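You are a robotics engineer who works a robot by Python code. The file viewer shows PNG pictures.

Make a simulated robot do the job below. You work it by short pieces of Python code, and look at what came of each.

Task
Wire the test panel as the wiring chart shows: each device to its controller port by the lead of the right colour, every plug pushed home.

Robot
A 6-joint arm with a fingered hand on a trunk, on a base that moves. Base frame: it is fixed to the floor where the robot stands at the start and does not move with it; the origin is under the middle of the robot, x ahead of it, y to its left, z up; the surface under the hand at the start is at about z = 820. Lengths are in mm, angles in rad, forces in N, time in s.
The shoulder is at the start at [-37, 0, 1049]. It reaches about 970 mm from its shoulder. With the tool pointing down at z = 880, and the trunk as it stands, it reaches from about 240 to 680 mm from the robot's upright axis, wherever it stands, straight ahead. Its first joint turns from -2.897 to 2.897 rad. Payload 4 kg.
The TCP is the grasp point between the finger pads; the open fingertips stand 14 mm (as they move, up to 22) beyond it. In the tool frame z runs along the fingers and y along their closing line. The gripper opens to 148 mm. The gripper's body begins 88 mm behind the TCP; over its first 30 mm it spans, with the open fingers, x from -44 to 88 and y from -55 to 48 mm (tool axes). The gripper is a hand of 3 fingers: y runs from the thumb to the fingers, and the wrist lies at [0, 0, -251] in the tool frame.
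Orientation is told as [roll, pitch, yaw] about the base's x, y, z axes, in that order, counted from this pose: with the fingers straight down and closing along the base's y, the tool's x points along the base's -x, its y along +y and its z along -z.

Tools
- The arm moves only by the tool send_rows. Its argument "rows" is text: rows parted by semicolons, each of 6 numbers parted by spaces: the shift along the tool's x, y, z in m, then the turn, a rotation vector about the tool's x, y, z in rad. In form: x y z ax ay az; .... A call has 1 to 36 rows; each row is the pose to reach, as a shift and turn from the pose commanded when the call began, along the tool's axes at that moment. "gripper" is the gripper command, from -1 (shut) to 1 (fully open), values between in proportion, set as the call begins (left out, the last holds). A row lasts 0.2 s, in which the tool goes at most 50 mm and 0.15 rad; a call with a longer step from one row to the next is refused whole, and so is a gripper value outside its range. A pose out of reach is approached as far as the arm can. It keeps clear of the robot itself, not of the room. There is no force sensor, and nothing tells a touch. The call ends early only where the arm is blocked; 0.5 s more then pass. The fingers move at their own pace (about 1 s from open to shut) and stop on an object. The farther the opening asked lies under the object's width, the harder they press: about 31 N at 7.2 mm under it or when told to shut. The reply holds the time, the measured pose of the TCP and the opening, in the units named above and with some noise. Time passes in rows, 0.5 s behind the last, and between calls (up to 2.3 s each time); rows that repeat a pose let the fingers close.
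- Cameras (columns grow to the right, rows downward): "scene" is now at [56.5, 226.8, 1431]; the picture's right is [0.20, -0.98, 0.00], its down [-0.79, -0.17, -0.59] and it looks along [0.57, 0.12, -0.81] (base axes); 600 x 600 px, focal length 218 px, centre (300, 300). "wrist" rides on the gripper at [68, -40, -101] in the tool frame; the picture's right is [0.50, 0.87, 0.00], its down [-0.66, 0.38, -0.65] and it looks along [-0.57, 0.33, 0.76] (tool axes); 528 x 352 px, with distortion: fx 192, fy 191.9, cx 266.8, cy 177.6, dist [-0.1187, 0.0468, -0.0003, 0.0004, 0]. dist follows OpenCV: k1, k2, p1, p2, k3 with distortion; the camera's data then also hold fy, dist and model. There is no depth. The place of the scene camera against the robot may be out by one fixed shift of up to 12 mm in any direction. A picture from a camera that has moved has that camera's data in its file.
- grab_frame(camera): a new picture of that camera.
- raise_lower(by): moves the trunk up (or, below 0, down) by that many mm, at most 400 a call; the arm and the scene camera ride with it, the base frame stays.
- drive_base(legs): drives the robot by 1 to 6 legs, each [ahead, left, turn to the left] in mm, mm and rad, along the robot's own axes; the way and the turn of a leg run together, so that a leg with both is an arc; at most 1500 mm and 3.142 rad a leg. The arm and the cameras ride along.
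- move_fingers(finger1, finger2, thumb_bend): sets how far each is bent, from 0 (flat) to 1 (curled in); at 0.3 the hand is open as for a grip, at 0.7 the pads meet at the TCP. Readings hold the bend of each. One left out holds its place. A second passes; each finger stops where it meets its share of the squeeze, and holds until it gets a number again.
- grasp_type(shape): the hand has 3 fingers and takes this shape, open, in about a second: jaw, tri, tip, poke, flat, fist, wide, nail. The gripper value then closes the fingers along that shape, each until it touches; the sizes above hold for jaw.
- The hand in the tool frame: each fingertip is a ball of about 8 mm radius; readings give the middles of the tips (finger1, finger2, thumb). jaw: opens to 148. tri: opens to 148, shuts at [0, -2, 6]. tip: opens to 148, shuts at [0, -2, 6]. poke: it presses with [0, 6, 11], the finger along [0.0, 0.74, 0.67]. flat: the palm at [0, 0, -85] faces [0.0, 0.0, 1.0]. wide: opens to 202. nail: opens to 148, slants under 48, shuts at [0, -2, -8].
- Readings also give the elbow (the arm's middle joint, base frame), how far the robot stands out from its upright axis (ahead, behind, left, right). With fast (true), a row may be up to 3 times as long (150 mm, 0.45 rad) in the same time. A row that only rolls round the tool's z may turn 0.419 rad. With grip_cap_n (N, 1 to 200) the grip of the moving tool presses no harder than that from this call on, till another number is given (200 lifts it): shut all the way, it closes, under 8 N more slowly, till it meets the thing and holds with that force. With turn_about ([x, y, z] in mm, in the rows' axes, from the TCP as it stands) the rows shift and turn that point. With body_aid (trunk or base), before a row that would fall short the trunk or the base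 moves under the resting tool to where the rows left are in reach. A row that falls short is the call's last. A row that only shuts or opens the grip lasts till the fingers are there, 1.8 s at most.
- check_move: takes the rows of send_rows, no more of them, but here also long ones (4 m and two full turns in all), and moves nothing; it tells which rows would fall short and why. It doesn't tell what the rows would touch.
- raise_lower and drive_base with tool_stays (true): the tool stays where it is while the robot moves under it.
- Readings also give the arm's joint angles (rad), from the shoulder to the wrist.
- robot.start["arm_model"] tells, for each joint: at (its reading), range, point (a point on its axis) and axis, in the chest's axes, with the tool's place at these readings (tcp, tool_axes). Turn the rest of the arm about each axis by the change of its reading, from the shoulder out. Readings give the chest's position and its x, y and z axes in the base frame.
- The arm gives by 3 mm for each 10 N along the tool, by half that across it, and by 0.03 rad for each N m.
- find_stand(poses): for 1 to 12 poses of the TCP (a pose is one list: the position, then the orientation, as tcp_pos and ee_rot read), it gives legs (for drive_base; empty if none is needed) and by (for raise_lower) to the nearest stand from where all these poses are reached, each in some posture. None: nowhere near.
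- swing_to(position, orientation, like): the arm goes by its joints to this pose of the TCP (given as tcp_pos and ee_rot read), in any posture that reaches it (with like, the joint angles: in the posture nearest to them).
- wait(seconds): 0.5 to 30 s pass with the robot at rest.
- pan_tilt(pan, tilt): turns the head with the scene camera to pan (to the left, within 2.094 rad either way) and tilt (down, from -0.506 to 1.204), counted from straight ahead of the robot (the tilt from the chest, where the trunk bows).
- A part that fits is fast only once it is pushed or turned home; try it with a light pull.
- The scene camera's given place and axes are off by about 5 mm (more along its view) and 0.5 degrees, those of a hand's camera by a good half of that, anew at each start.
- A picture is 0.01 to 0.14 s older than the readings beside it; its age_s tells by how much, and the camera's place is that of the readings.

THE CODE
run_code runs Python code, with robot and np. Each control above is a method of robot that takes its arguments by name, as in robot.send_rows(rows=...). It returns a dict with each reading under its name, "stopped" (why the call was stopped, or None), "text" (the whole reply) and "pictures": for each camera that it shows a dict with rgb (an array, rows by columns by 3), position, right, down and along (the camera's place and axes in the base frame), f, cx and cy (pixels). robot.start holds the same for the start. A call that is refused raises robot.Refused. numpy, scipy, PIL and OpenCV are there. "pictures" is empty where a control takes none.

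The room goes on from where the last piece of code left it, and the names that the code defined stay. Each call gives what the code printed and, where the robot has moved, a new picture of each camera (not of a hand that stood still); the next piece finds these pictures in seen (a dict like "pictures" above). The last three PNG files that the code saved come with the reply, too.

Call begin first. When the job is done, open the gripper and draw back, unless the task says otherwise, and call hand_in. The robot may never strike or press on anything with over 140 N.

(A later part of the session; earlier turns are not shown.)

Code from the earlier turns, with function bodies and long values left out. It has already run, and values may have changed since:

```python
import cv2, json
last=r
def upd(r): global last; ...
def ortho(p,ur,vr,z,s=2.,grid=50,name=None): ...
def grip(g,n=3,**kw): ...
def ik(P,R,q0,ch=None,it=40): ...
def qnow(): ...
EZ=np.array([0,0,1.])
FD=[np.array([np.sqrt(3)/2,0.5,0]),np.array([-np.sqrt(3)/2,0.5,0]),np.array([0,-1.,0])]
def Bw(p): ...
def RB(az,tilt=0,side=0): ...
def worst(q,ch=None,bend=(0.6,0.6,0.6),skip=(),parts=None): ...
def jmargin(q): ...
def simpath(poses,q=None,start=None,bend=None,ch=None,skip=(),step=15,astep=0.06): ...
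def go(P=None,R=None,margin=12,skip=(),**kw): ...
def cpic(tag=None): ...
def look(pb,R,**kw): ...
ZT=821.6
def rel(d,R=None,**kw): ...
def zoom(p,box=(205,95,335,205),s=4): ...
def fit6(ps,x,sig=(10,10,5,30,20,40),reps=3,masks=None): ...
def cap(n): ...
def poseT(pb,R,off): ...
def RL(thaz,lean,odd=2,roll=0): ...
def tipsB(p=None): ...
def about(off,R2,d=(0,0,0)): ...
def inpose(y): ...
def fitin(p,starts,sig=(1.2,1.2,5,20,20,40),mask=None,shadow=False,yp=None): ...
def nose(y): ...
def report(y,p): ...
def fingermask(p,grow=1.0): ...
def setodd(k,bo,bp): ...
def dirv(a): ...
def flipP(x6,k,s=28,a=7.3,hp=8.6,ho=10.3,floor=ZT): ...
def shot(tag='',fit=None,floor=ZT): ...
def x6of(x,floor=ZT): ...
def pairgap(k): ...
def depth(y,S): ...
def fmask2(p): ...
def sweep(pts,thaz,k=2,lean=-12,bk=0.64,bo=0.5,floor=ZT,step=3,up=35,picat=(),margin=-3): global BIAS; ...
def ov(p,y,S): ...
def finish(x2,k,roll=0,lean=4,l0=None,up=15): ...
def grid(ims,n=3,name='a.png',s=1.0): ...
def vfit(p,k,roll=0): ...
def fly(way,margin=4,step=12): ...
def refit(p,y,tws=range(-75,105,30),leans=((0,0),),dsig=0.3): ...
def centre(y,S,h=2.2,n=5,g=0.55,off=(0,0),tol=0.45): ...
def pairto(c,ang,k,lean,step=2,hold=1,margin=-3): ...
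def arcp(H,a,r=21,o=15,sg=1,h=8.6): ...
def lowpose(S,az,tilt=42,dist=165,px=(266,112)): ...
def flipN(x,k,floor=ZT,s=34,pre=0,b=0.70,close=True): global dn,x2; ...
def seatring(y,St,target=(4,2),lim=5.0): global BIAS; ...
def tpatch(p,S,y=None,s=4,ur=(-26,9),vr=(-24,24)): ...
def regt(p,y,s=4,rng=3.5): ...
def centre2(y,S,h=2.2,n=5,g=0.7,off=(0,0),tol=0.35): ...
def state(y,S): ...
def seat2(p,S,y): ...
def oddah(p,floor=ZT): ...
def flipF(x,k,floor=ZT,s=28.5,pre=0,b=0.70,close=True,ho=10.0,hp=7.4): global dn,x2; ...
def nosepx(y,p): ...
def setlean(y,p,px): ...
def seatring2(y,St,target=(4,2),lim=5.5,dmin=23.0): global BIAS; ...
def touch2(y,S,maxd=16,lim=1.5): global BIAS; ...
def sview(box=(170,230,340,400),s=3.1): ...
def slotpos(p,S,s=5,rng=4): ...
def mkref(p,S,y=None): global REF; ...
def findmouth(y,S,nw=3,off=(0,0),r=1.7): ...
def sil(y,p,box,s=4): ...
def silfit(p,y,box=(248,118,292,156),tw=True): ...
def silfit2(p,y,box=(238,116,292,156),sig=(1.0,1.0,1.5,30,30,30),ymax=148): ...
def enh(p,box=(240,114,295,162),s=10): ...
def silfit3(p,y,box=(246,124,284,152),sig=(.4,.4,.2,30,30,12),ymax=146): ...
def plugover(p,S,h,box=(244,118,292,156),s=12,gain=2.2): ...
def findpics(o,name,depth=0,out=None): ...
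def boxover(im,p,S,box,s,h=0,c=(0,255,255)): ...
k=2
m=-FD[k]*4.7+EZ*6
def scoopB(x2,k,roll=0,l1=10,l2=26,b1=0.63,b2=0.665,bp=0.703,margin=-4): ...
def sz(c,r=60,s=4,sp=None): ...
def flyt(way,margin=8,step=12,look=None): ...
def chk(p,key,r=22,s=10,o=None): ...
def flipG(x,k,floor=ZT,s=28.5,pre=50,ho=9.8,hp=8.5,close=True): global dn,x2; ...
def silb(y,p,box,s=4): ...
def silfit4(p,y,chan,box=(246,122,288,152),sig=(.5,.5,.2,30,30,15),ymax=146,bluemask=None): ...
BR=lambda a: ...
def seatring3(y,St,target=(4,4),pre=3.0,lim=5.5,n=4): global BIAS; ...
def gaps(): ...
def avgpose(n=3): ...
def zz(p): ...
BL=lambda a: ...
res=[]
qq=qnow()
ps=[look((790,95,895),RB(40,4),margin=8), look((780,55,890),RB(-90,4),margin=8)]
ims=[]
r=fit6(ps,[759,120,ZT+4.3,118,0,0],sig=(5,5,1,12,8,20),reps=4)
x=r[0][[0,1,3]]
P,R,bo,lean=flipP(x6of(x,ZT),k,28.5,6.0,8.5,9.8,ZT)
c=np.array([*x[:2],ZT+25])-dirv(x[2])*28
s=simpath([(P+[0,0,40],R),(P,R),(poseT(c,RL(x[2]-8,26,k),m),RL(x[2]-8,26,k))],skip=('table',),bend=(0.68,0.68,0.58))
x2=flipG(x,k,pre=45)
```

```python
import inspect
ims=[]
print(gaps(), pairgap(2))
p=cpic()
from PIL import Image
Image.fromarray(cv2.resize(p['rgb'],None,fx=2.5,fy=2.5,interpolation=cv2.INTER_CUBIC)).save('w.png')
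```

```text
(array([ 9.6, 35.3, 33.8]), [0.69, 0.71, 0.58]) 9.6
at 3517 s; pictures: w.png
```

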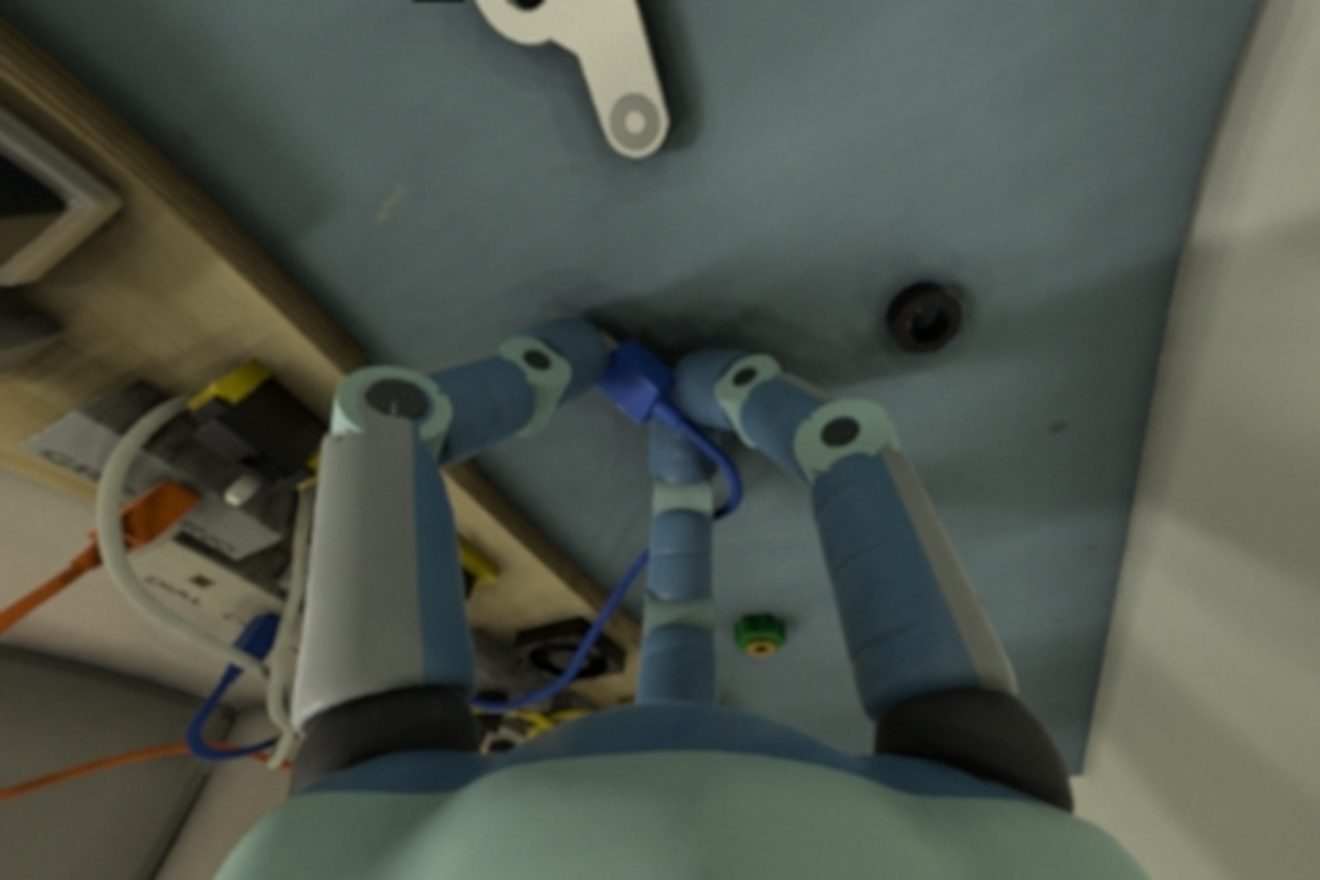

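```python
ims=[]
print(np.round(last['fingertips'],1))
p=shot('now',fit=[*x2[:2],0,x2[2]])
r=robot.wait(seconds=0.5); upd(r); print(np.round(last['fingertips'],1),gaps())
p=shot('now',fit=[*x2[:2],0,x2[2]])
grid(ims,2)
```

```text
[[  6.5   4.3   6.8]
 [ -2.7   6.1   4.9]
 [  0.7 -29.    6. ]]
now [ 8.   9.8 10.2] [0.69, 0.71, 0.58] [759.9 116.1 825.8 129.6  27.9 -13.6]
[[  5.5   4.1   6.4]
 [ -7.3   4.    6.7]
 [  0.4 -30.5   6.3]] (array([12.8, 35.4, 35. ]), [0.71, 0.7, 0.57])
now [7.7 7.4 9.2] [0.71, 0.7, 0.57] [759.4 110.3 826.1 148.5  43.9  -3.7]
at 3518 s; pictures: scene, wrist, a.png
```

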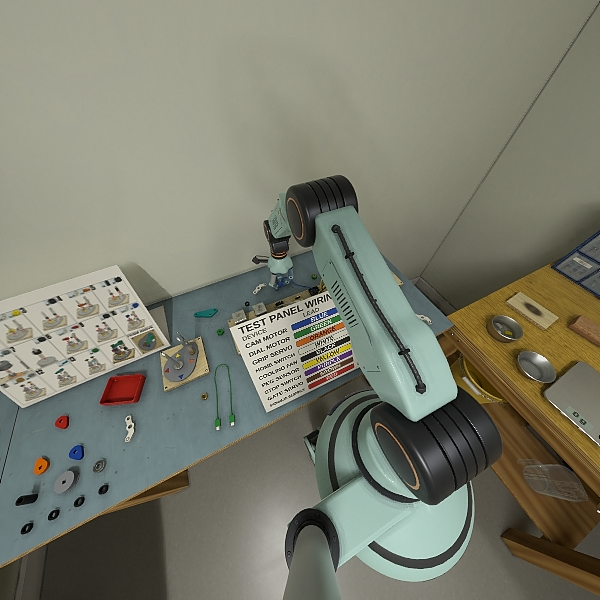

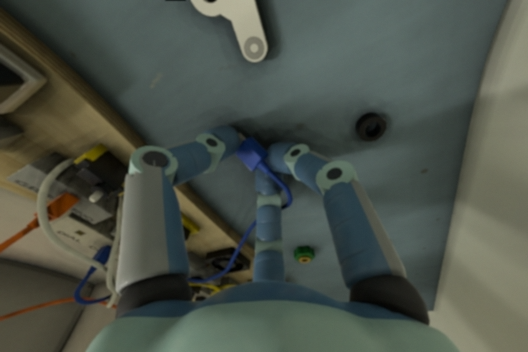

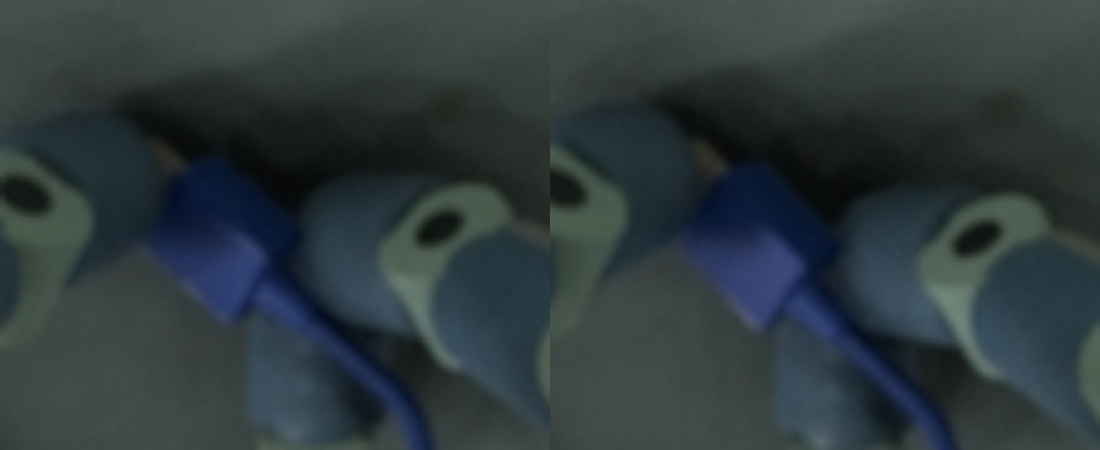

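```python
ims=[]
x2b=[x2[0],x2[1],x2[2]-7]
scoopB(x2b,2,roll=0,bp=0.70)
print(gaps())
grid(ims,2)
```

```text
pair 0.7 11.5
10 gap 11.5 [ 9.9  9.1 17. ] [0.71, 0.7, 0.57] 
26 [14.2 13.5 30.2] [0.71, 0.7, 0.57] 
a gap 11.9 [19.  18.5 32. ] [0.71, 0.7, 0.61] 
a2 gap 12.4 [23.5 22.4 33.5] [0.7, 0.69, 0.66] 
(array([12.4, 23.2, 22.3]), [0.7, 0.69, 0.66])
at 3526 s; pictures: scene, wrist, a.png
```

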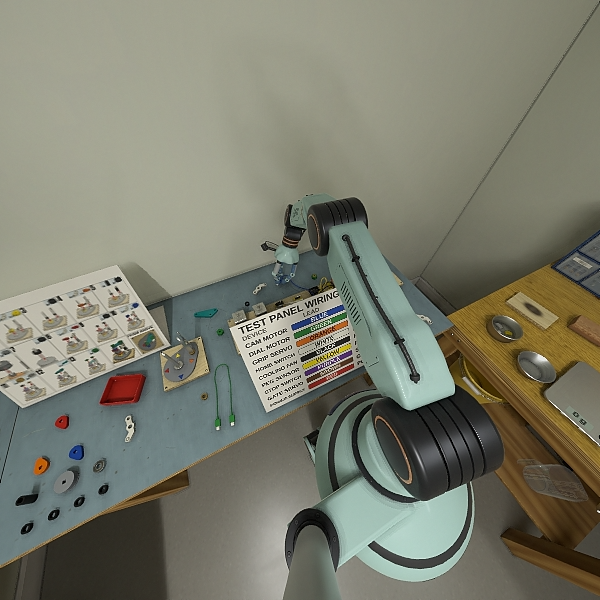

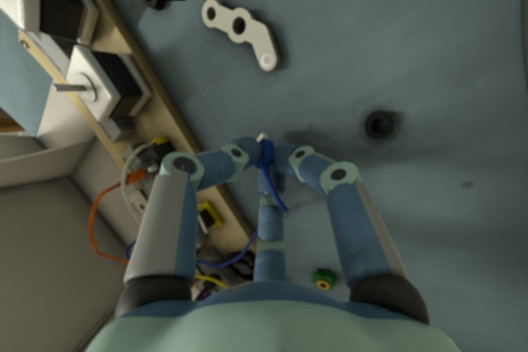

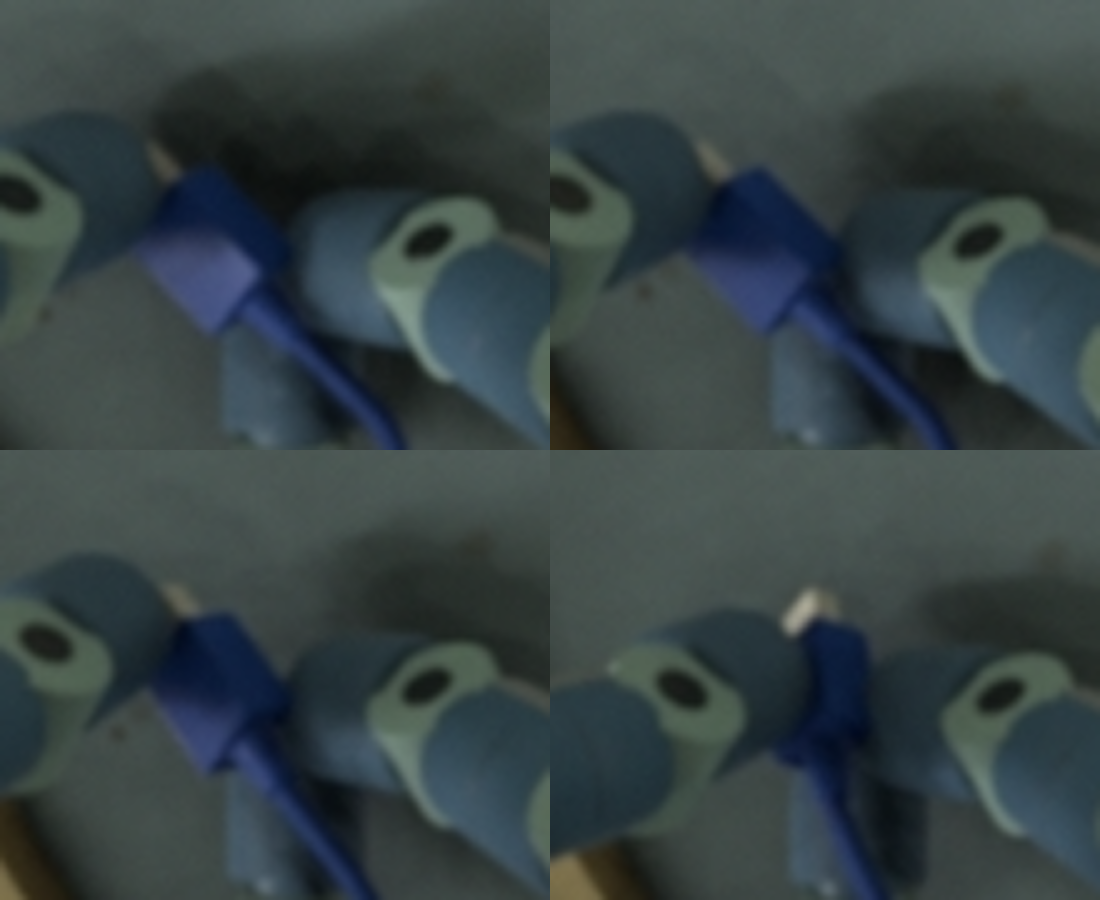

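```python
ims=[]
rel([0,0,4],step=2,show=False); shot('u'); setodd(2,0.68,None); p=shot('68'); print(gaps())
grid(ims,2)
```

```text
u [28.3 27.2 38.3] [0.7, 0.68, 0.66] 
68 [27.9 29.5 37.4] [0.7, 0.7, 0.67] 
(array([12.4, 22.8, 22.9]), [0.7, 0.7, 0.67])
at 3528 s; pictures: scene, wrist, a.png
```

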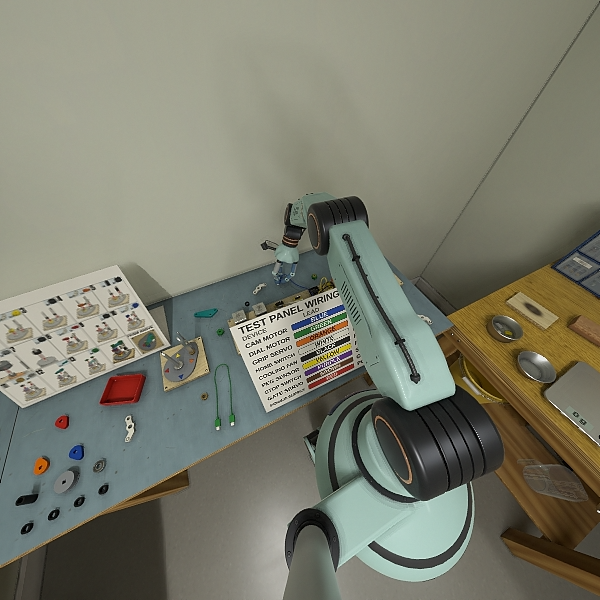

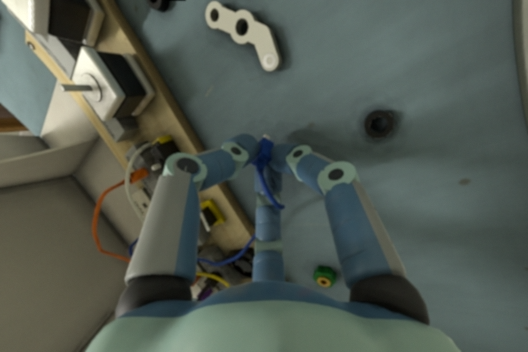

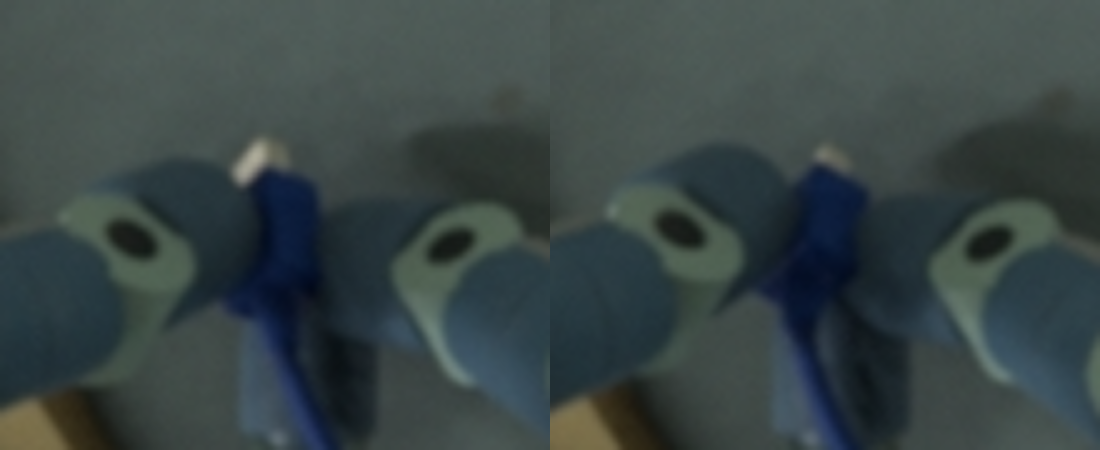

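```python
ims=[]
y,p=finish(x2b,2,roll=0,lean=0,up=10); print(gaps())
grid(ims,3)
```

```text
c [24.3 30.1 35.9] [0.64, 0.69, 0.69] 
held [52.1 53.  51.5] [0.68, 0.69, 0.69] 
(np.float64(3.5), [2.6, -1.5, 29.9, 15.1, -21.2, 67.2])
(np.float64(3.7), [1.7, -1.0, 29.2, 20.4, -12.6, -28.3])
(np.float64(3.8), [1.8, -0.9, 29.1, 20.0, -12.3, -28.8])
(np.float64(3.9), [1.7, -0.9, 29.3, 17.9, -10.8, -27.8])
(array([773.7, 123.6, 840.9]), 'lean u,v', array([ 4.2, 24.7]), 'yaw', np.float64(-39.5))
(array([16.4, 17.3, 18.6]), [0.68, 0.69, 0.69])
at 3534 s; pictures: scene, wrist, a.png
```

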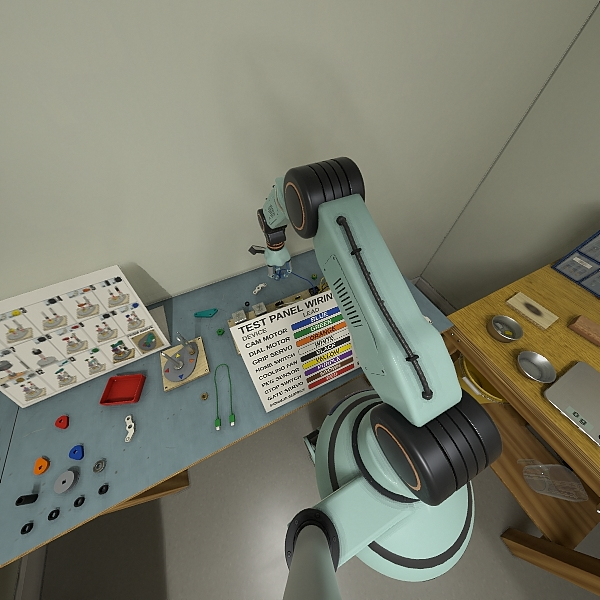

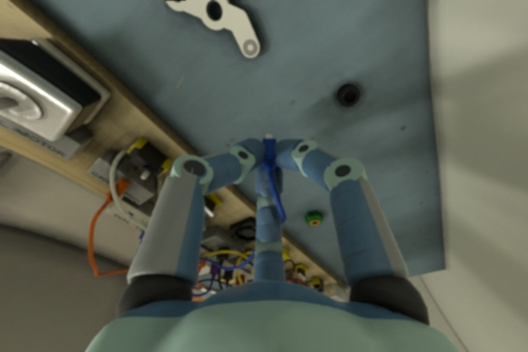

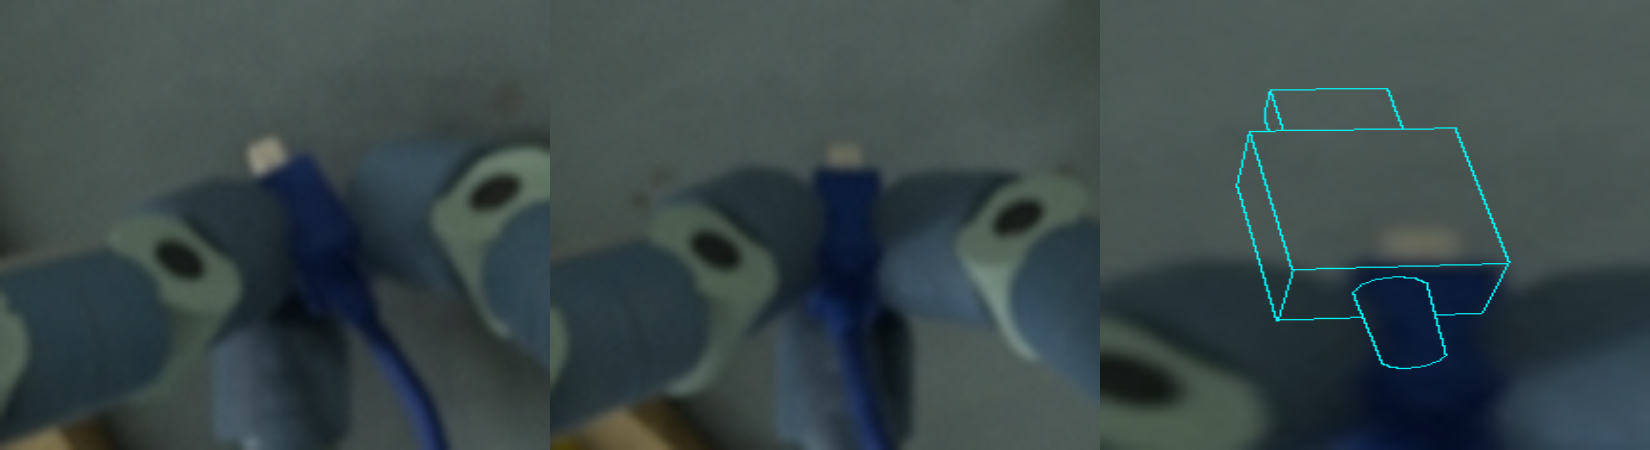

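```python
ims=[]
p=cpic(); ims.append(zoom(p,(235,115,305,235),8))
print(np.round(last['fingertips'],1))
grid(ims,3)
```

```text
[[  8.9   6.1   6.9]
 [ -7.5   5.3   6.1]
 [  0.  -10.2   7.6]]
at 3534 s; pictures: a.png
```

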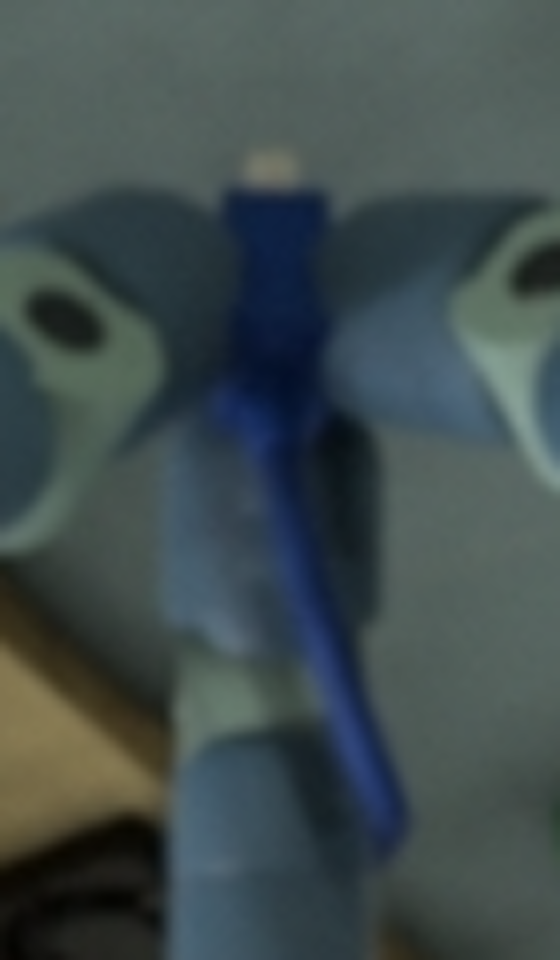

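```python
ims=[]
p=cpic()
st=[(cx,cy,z,lx,ly,-30) for z in (16,20,24,27) for cx,cy in ((0,0),(3,-2)) for lx,ly in ((0,0),(12,-7),(-10,6))]
y,e,im,al=fitin(p,st,mask=fmask2(p),sig=(2,2,3,15,15,20))
for a in al[:8]: print(a)
ims.append(im); 
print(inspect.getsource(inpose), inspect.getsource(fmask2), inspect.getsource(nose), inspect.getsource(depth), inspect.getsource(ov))
grid(ims,1)
```

```text
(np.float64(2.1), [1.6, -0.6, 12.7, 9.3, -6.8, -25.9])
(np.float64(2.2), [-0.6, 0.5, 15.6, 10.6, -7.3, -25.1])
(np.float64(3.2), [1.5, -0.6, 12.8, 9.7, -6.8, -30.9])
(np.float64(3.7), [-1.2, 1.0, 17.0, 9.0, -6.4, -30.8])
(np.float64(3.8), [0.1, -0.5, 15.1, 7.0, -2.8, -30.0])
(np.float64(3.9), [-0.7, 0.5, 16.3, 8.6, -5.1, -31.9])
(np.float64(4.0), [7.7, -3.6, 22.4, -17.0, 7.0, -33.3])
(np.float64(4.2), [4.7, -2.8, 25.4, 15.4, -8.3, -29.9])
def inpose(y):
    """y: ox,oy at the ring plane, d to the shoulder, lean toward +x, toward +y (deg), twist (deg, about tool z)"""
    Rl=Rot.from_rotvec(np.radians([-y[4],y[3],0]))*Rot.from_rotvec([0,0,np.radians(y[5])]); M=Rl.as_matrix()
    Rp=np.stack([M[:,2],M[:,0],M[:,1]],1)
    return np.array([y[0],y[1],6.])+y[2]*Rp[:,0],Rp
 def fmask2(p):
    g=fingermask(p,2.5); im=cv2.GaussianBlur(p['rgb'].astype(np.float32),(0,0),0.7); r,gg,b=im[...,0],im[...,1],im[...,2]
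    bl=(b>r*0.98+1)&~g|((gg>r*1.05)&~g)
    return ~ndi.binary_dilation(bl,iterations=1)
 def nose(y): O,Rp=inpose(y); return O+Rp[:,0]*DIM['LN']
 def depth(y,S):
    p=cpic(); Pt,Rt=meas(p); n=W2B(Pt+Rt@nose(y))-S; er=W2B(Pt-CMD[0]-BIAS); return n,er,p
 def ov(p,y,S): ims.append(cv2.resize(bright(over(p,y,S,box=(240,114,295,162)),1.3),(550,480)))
at 3534 s; pictures: a.png
```

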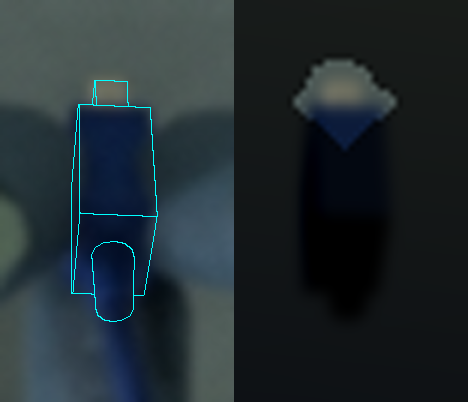

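```python
ims=[]
yb=y.copy()
p=cpic(); ims.append(zoom(p,(235,115,305,185),8))
upd(robot.wait(seconds=6)); p=cpic(); ims.append(zoom(p,(235,115,305,185),8)); print(gaps())
upd(robot.wait(seconds=6)); p=cpic(); ims.append(zoom(p,(235,115,305,185),8)); print(gaps())
grid(ims,3)
```

```text
(array([16.8, 17.9, 19.6]), [0.68, 0.69, 0.69])
(array([17.8, 16.3, 18.9]), [0.68, 0.69, 0.69])
at 3546 s; pictures: scene, wrist, a.png
```

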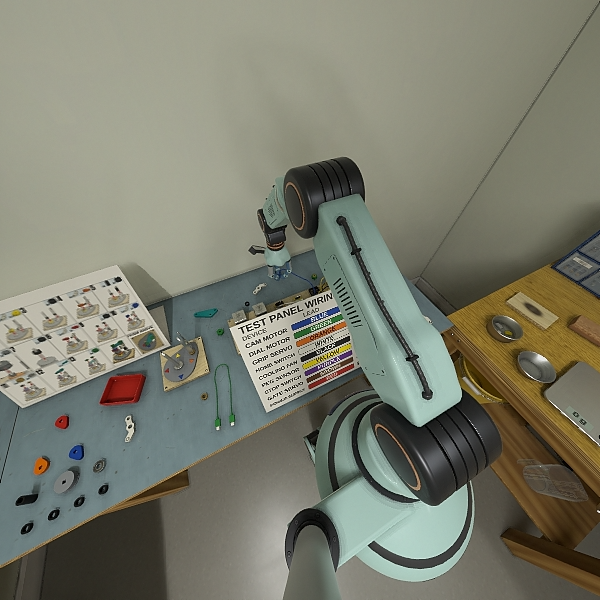

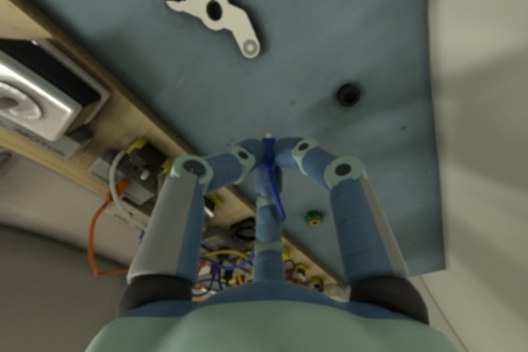

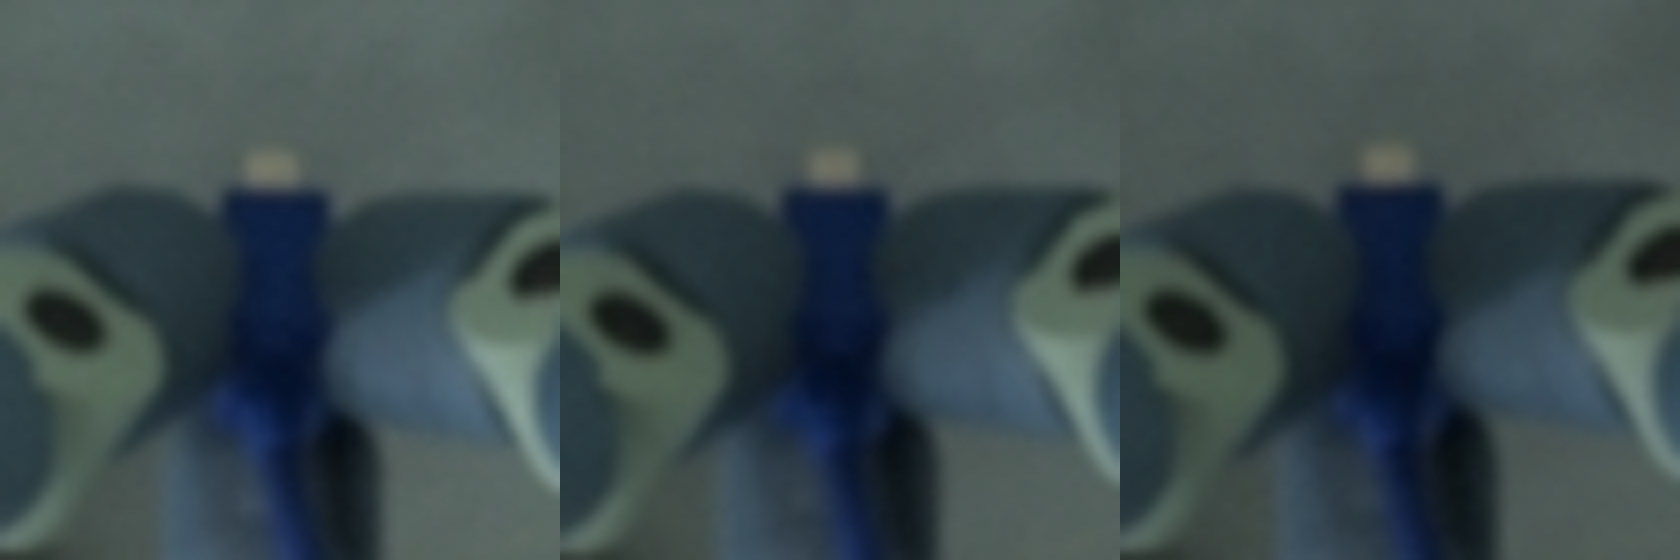

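```python
ims=[]
h=tipsB(cpic())[:,2].mean()-ZT; print(h)
rel([0,0,24-h],step=5,hold=2,show=False); shot('down')
cap(8); setodd(2,0.645,0.695); shot('loose'); print(gaps())
rel([0,0,3],step=1.5,hold=2,show=False); shot('up3'); print(gaps())
grid(ims,3)
```

```text
52.6689118322505
down [23.7 24.4 23.6] [0.68, 0.69, 0.69] 
loose [23.1 23.5 23.8] [0.68, 0.69, 0.64] 
(array([17.5, 25.4, 27.2]), [0.68, 0.69, 0.64])
up3 [26.9 27.2 27.6] [0.68, 0.69, 0.64] 
(array([17.5, 25.4, 27.2]), [0.68, 0.69, 0.64])
at 3550 s; pictures: scene, wrist, a.png
```

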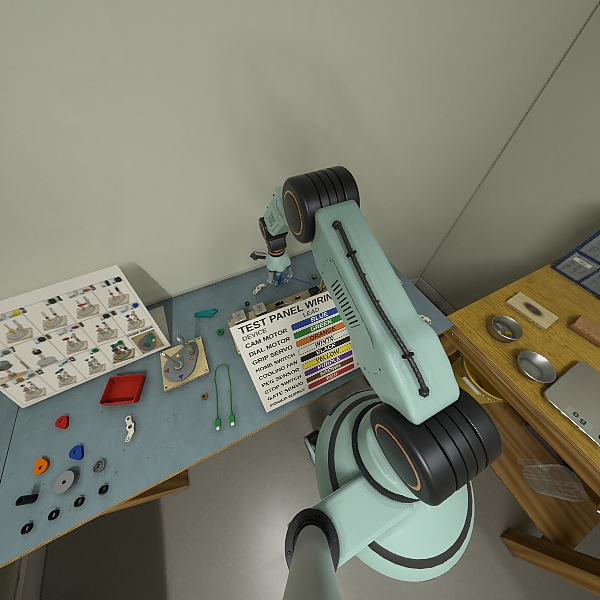

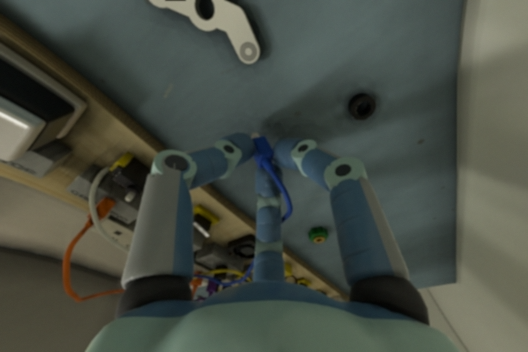

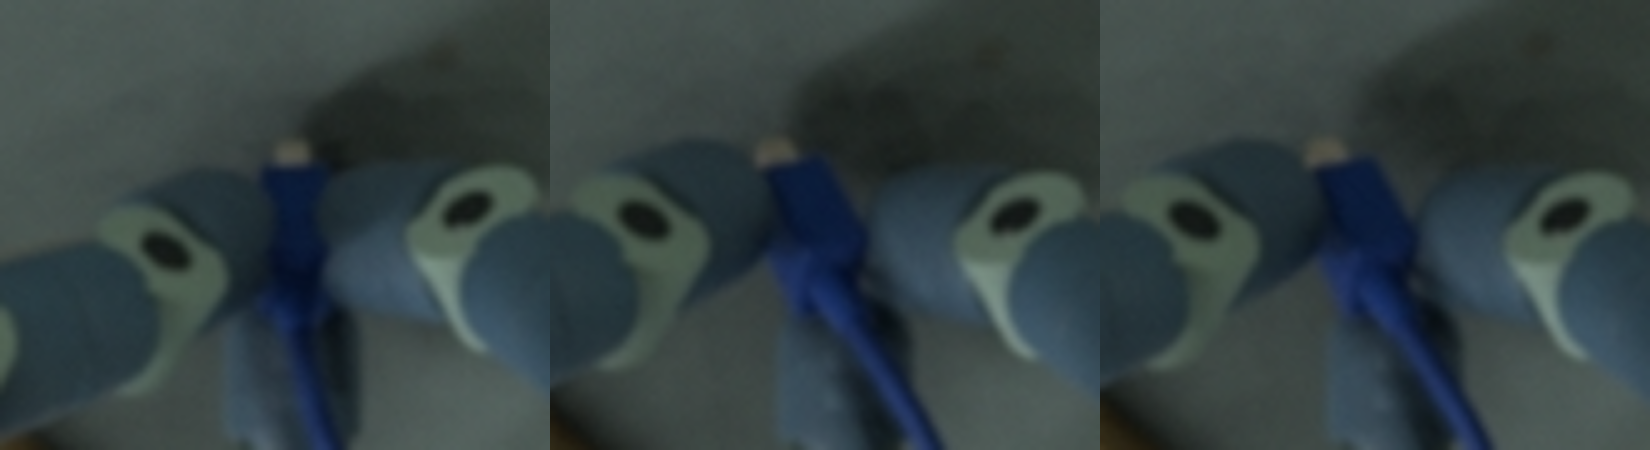

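```python
ims=[]
for b in (0.63,0.615):
    setodd(2,b,0.70); p=shot(str(b)); print(gaps())
    y,e,im,al=fitin(p,[(0,cy,z,0,ly,t) for z in (14,20) for cy in (-3,) for ly in (-20,-40) for t in (-25,0)],mask=fmask2(p),sig=(3,3,4,15,15,20))
    print(al[:2],report(y,p)); ims.append(cv2.resize(im[:,:im.shape[1]//2],(400,450)))
grid(ims,4)
```

```text
0.63 [28.  27.9 29.1] [0.7, 0.7, 0.62] 
(array([13.1, 24.9, 25.8]), [0.7, 0.7, 0.62])
[(np.float64(3.2), [0.1, -5.5, 14.7, 5.3, -21.8, -24.6]), (np.float64(3.2), [0.4, -5.7, 14.1, 5.3, -22.6, -24.4])] (array([762.9, 118.4, 829.1]), 'lean u,v', array([-4.7, 21.5]), 'yaw', np.float64(47.4))
0.615 [28.  27.9 28.2] [0.7, 0.7, 0.61] 
(array([13.1, 29.9, 30.7]), [0.7, 0.7, 0.61])
[(np.float64(5.8), [3.0, -4.4, 23.4, -17.6, -18.9, 18.0]), (np.float64(6.9), [0.6, -2.1, 20.1, -3.1, -41.7, -38.3])] (array([755. , 115.4, 821.8]), 'lean u,v', array([-23.5,   9.4]), 'yaw', np.float64(9.7))
at 3552 s; pictures: scene, wrist, a.png
```

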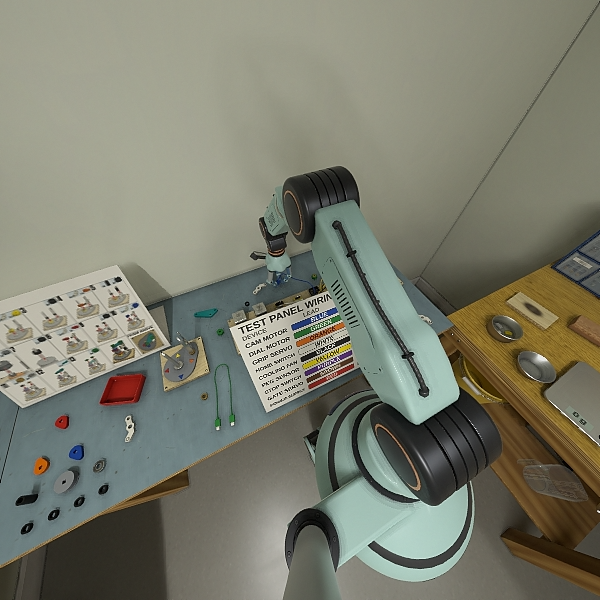

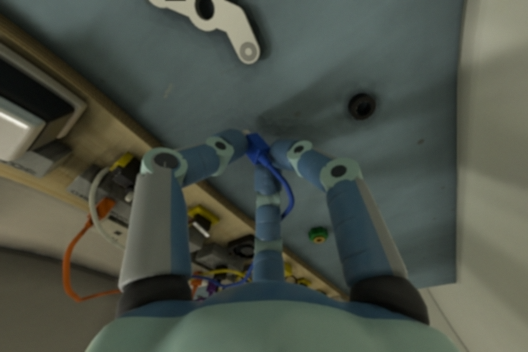

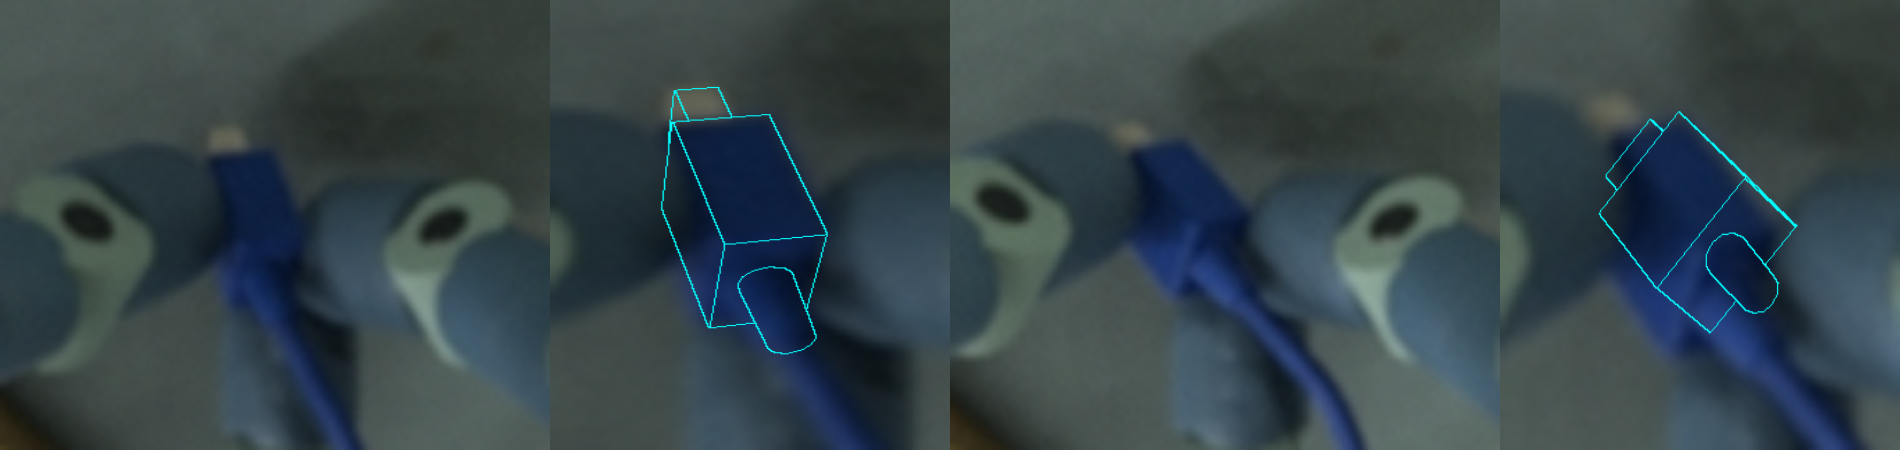

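```python
ims=[]
m=-FD[2]*4.7+EZ*6
go(*about(m,RL(x2b[2],18,2,0),(0,0,-6)),astep=0.05,step=2,hold=1,show=False,margin=0,skip=('table',)); p=shot('18')
setodd(2,0.58,None); p=shot('58')
go(*about(m,RL(x2b[2],28,2,0),(0,0,-3)),astep=0.05,step=2,hold=1,show=False,margin=0,skip=('table',)); setodd(2,0.55,None); p=shot('28')
y,e,im,al=fitin(p,[(0,cy,z,0,ly,t) for z in (16,22) for cy in (-5,) for ly in (-25,-45) for t in (-15,5)],mask=fmask2(p),sig=(3,3,4,15,15,20))
print(al[:2],report(y,p),gaps()); ims.append(cv2.resize(im[:,:im.shape[1]//2],(400,450)))
grid(ims,2)
```

```text
18 [22.8 22.8 31.2] [0.7, 0.7, 0.61] 
58 [23.  23.  33.2] [0.7, 0.7, 0.57] 
28 [19.  19.2 37.9] [0.7, 0.7, 0.55] 
[(np.float64(5.4), [4.5, -6.4, 18.5, 6.6, -79.2, -18.2]), (np.float64(5.4), [4.1, -4.0, 20.6, 1.7, -72.1, -22.0])] (array([761.9, 134.5, 853.4]), 'lean u,v', array([-18.9,  51.3]), 'yaw', np.float64(13.9)) (array([13.1, 40.2, 41. ]), [0.7, 0.7, 0.55])
at 3558 s; pictures: scene, wrist, a.png
```

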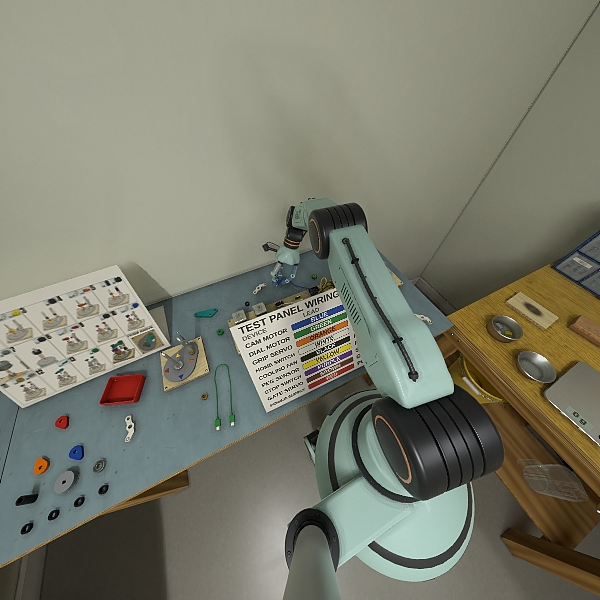

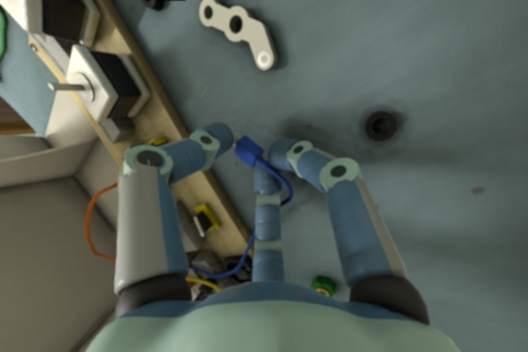

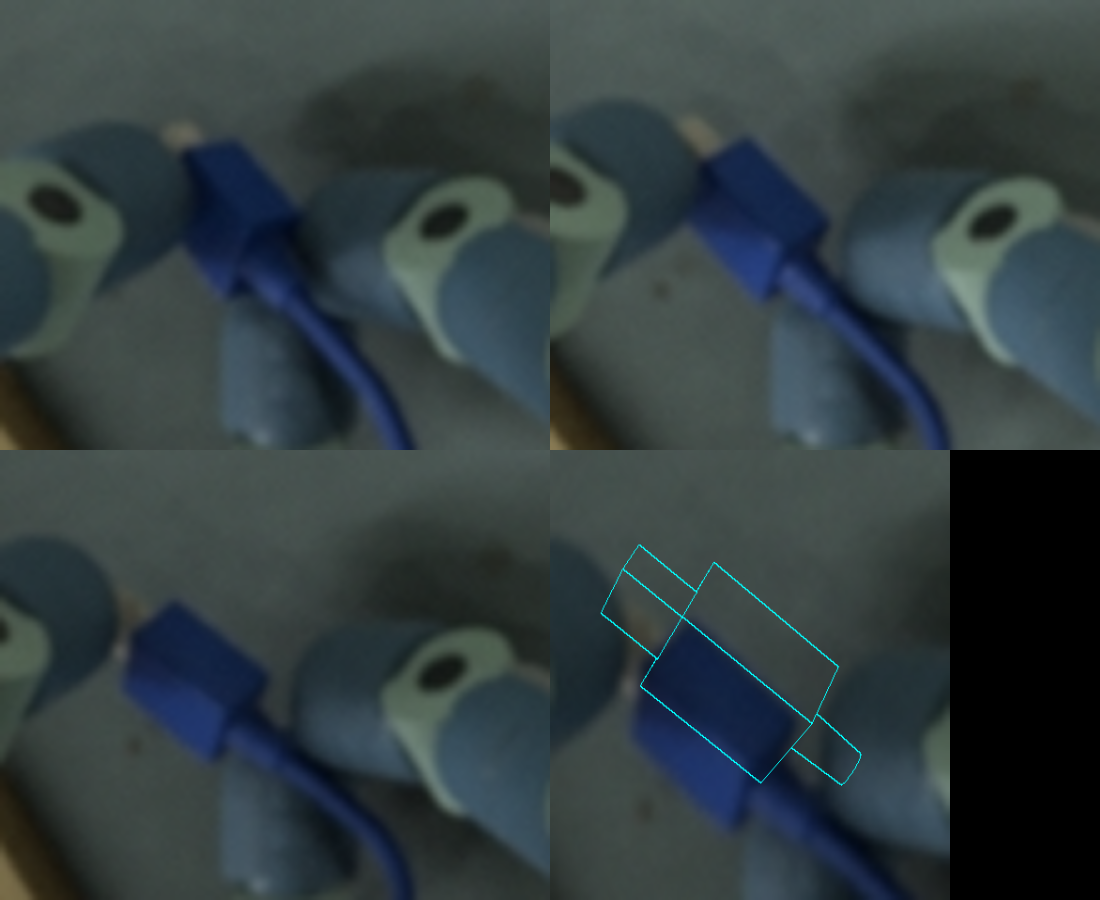

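```python
ims=[]
go(*about(m,RL(x2b[2],22,2,0),(0,0,-5)),astep=0.05,step=2,hold=1,show=False,margin=-2,skip=('table',)); p=shot('22')
go(*about(m,RL(x2b[2],16,2,0),(0,0,-5)),astep=0.05,step=2,hold=2,show=False,margin=-3,skip=('table',)); p=shot('16')
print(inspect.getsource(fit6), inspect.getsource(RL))
T=tipsB(p); print(np.round(T,1))
grid(ims,2)
```

```text
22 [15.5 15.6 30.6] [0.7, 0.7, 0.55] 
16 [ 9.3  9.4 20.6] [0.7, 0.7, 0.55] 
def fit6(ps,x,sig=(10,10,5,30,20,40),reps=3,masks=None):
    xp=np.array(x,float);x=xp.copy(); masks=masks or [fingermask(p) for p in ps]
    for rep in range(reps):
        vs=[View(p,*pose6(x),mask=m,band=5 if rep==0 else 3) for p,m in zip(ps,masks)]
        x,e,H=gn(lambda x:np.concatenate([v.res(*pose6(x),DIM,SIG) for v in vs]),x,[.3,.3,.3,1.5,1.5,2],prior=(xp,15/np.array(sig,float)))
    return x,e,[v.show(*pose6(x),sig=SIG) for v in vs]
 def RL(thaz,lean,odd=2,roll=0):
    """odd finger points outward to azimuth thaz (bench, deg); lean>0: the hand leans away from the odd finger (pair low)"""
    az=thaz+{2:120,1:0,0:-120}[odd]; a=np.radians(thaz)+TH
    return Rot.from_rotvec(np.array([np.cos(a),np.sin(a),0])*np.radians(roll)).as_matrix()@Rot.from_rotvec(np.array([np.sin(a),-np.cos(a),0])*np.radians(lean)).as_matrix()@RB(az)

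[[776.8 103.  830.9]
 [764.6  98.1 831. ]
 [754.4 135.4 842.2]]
at 3560 s; pictures: scene, wrist, a.png
```

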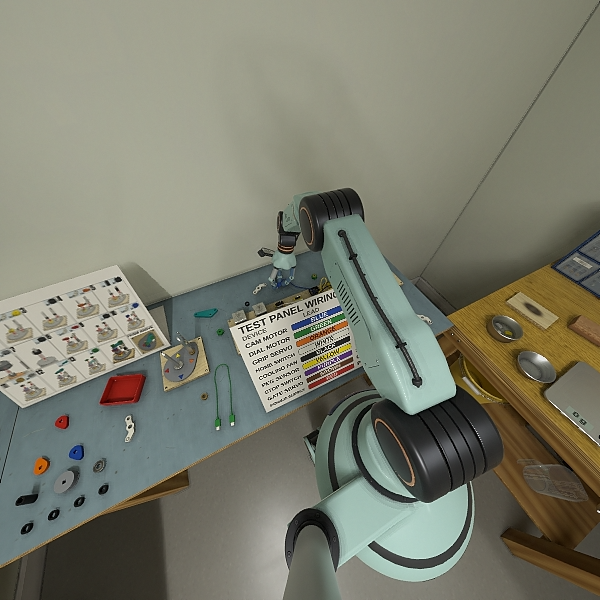

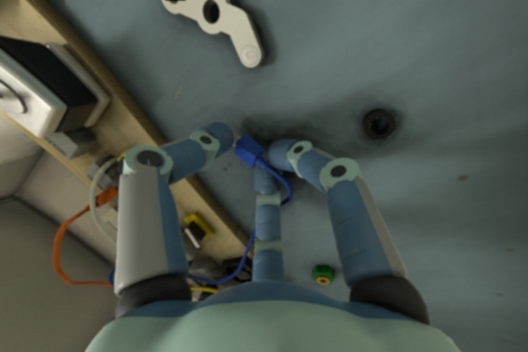

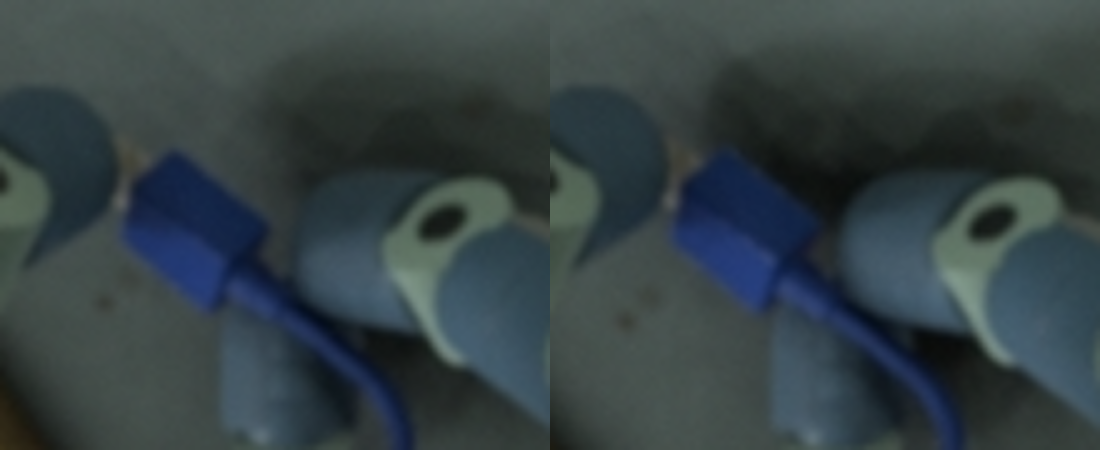

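```python
def fitmany(p,c,zs,pits,rolls,yaw,mk=None):
    out=[]; msk=[(mk or (lambda p:fingermask(p,1.0)))(p)]
    for z in zs:
        for pi_ in pits:
            for ro in rolls:
                x,e,im=fit6([p],[c[0],c[1],ZT+z,yaw,pi_,ro],sig=(4,4,3,10,15,20),masks=msk)
                out.append((e,x,im[0]))
    out.sort(key=lambda o:o[0])
    for e,x,im in out[:5]: print(round(e,1),np.round(x-[0,0,ZT,0,0,0],1))
    return out
ims=[]
out=fitmany(p,(760,123),(9,14),(0,15),(-20,0,20),118)
ims+= [out[0][2],out[1][2]]
grid(ims,2)
```

```text
5.3 [755.8 120.4  -3.5 123.8  24.1  -8. ]
6.5 [759.7 119.7  17.8 157.8  30.3 -26.2]
7.3 [758.5 127.3   7.3 109.1 -20.9 -17.5]
7.4 [760.  125.4  18.  114.3   5.1 -32.3]
7.6 [756.9 127.8   5.7 105.3 -23.9 -12.2]
at 3560 s; pictures: a.png
```

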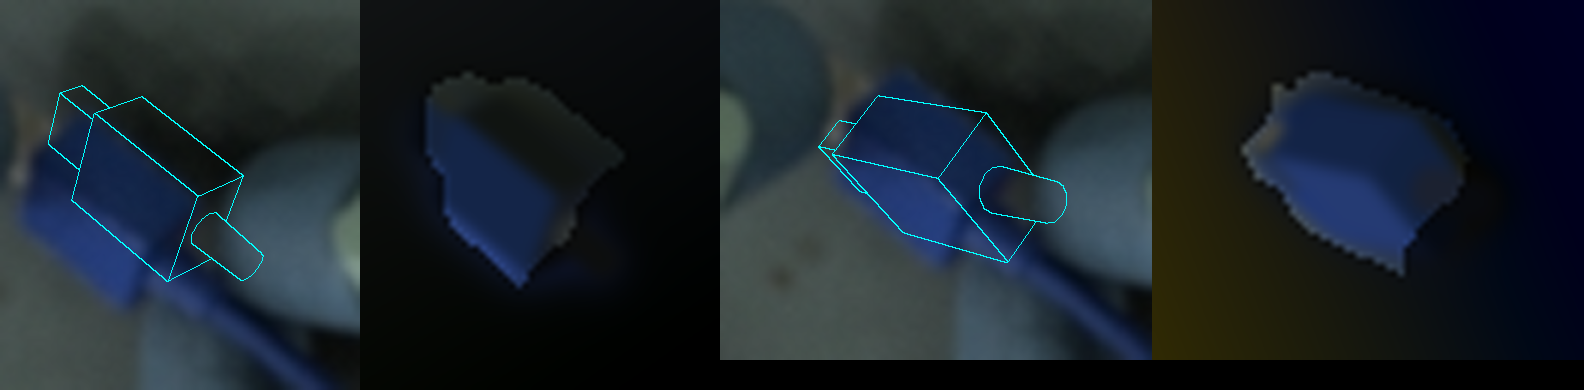

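```python
ims=[]
def shot2(tag=''):
    p=cpic(); ims.append(zoom(p,(190,100,320,210),5)); print(tag,np.round(tipsB(p)[:,2]-ZT,1),last['bend']); return p
setodd(2,0.525,None); p=shot2('525')
setodd(2,0.50,None); p=shot2('50')
grid(ims,2)
```

```text
525 [ 9.3  9.4 21.3] [0.7, 0.7, 0.52]
50 [ 9.3  9.4 22.3] [0.7, 0.7, 0.51]
at 3561 s; pictures: scene, wrist, a.png
```

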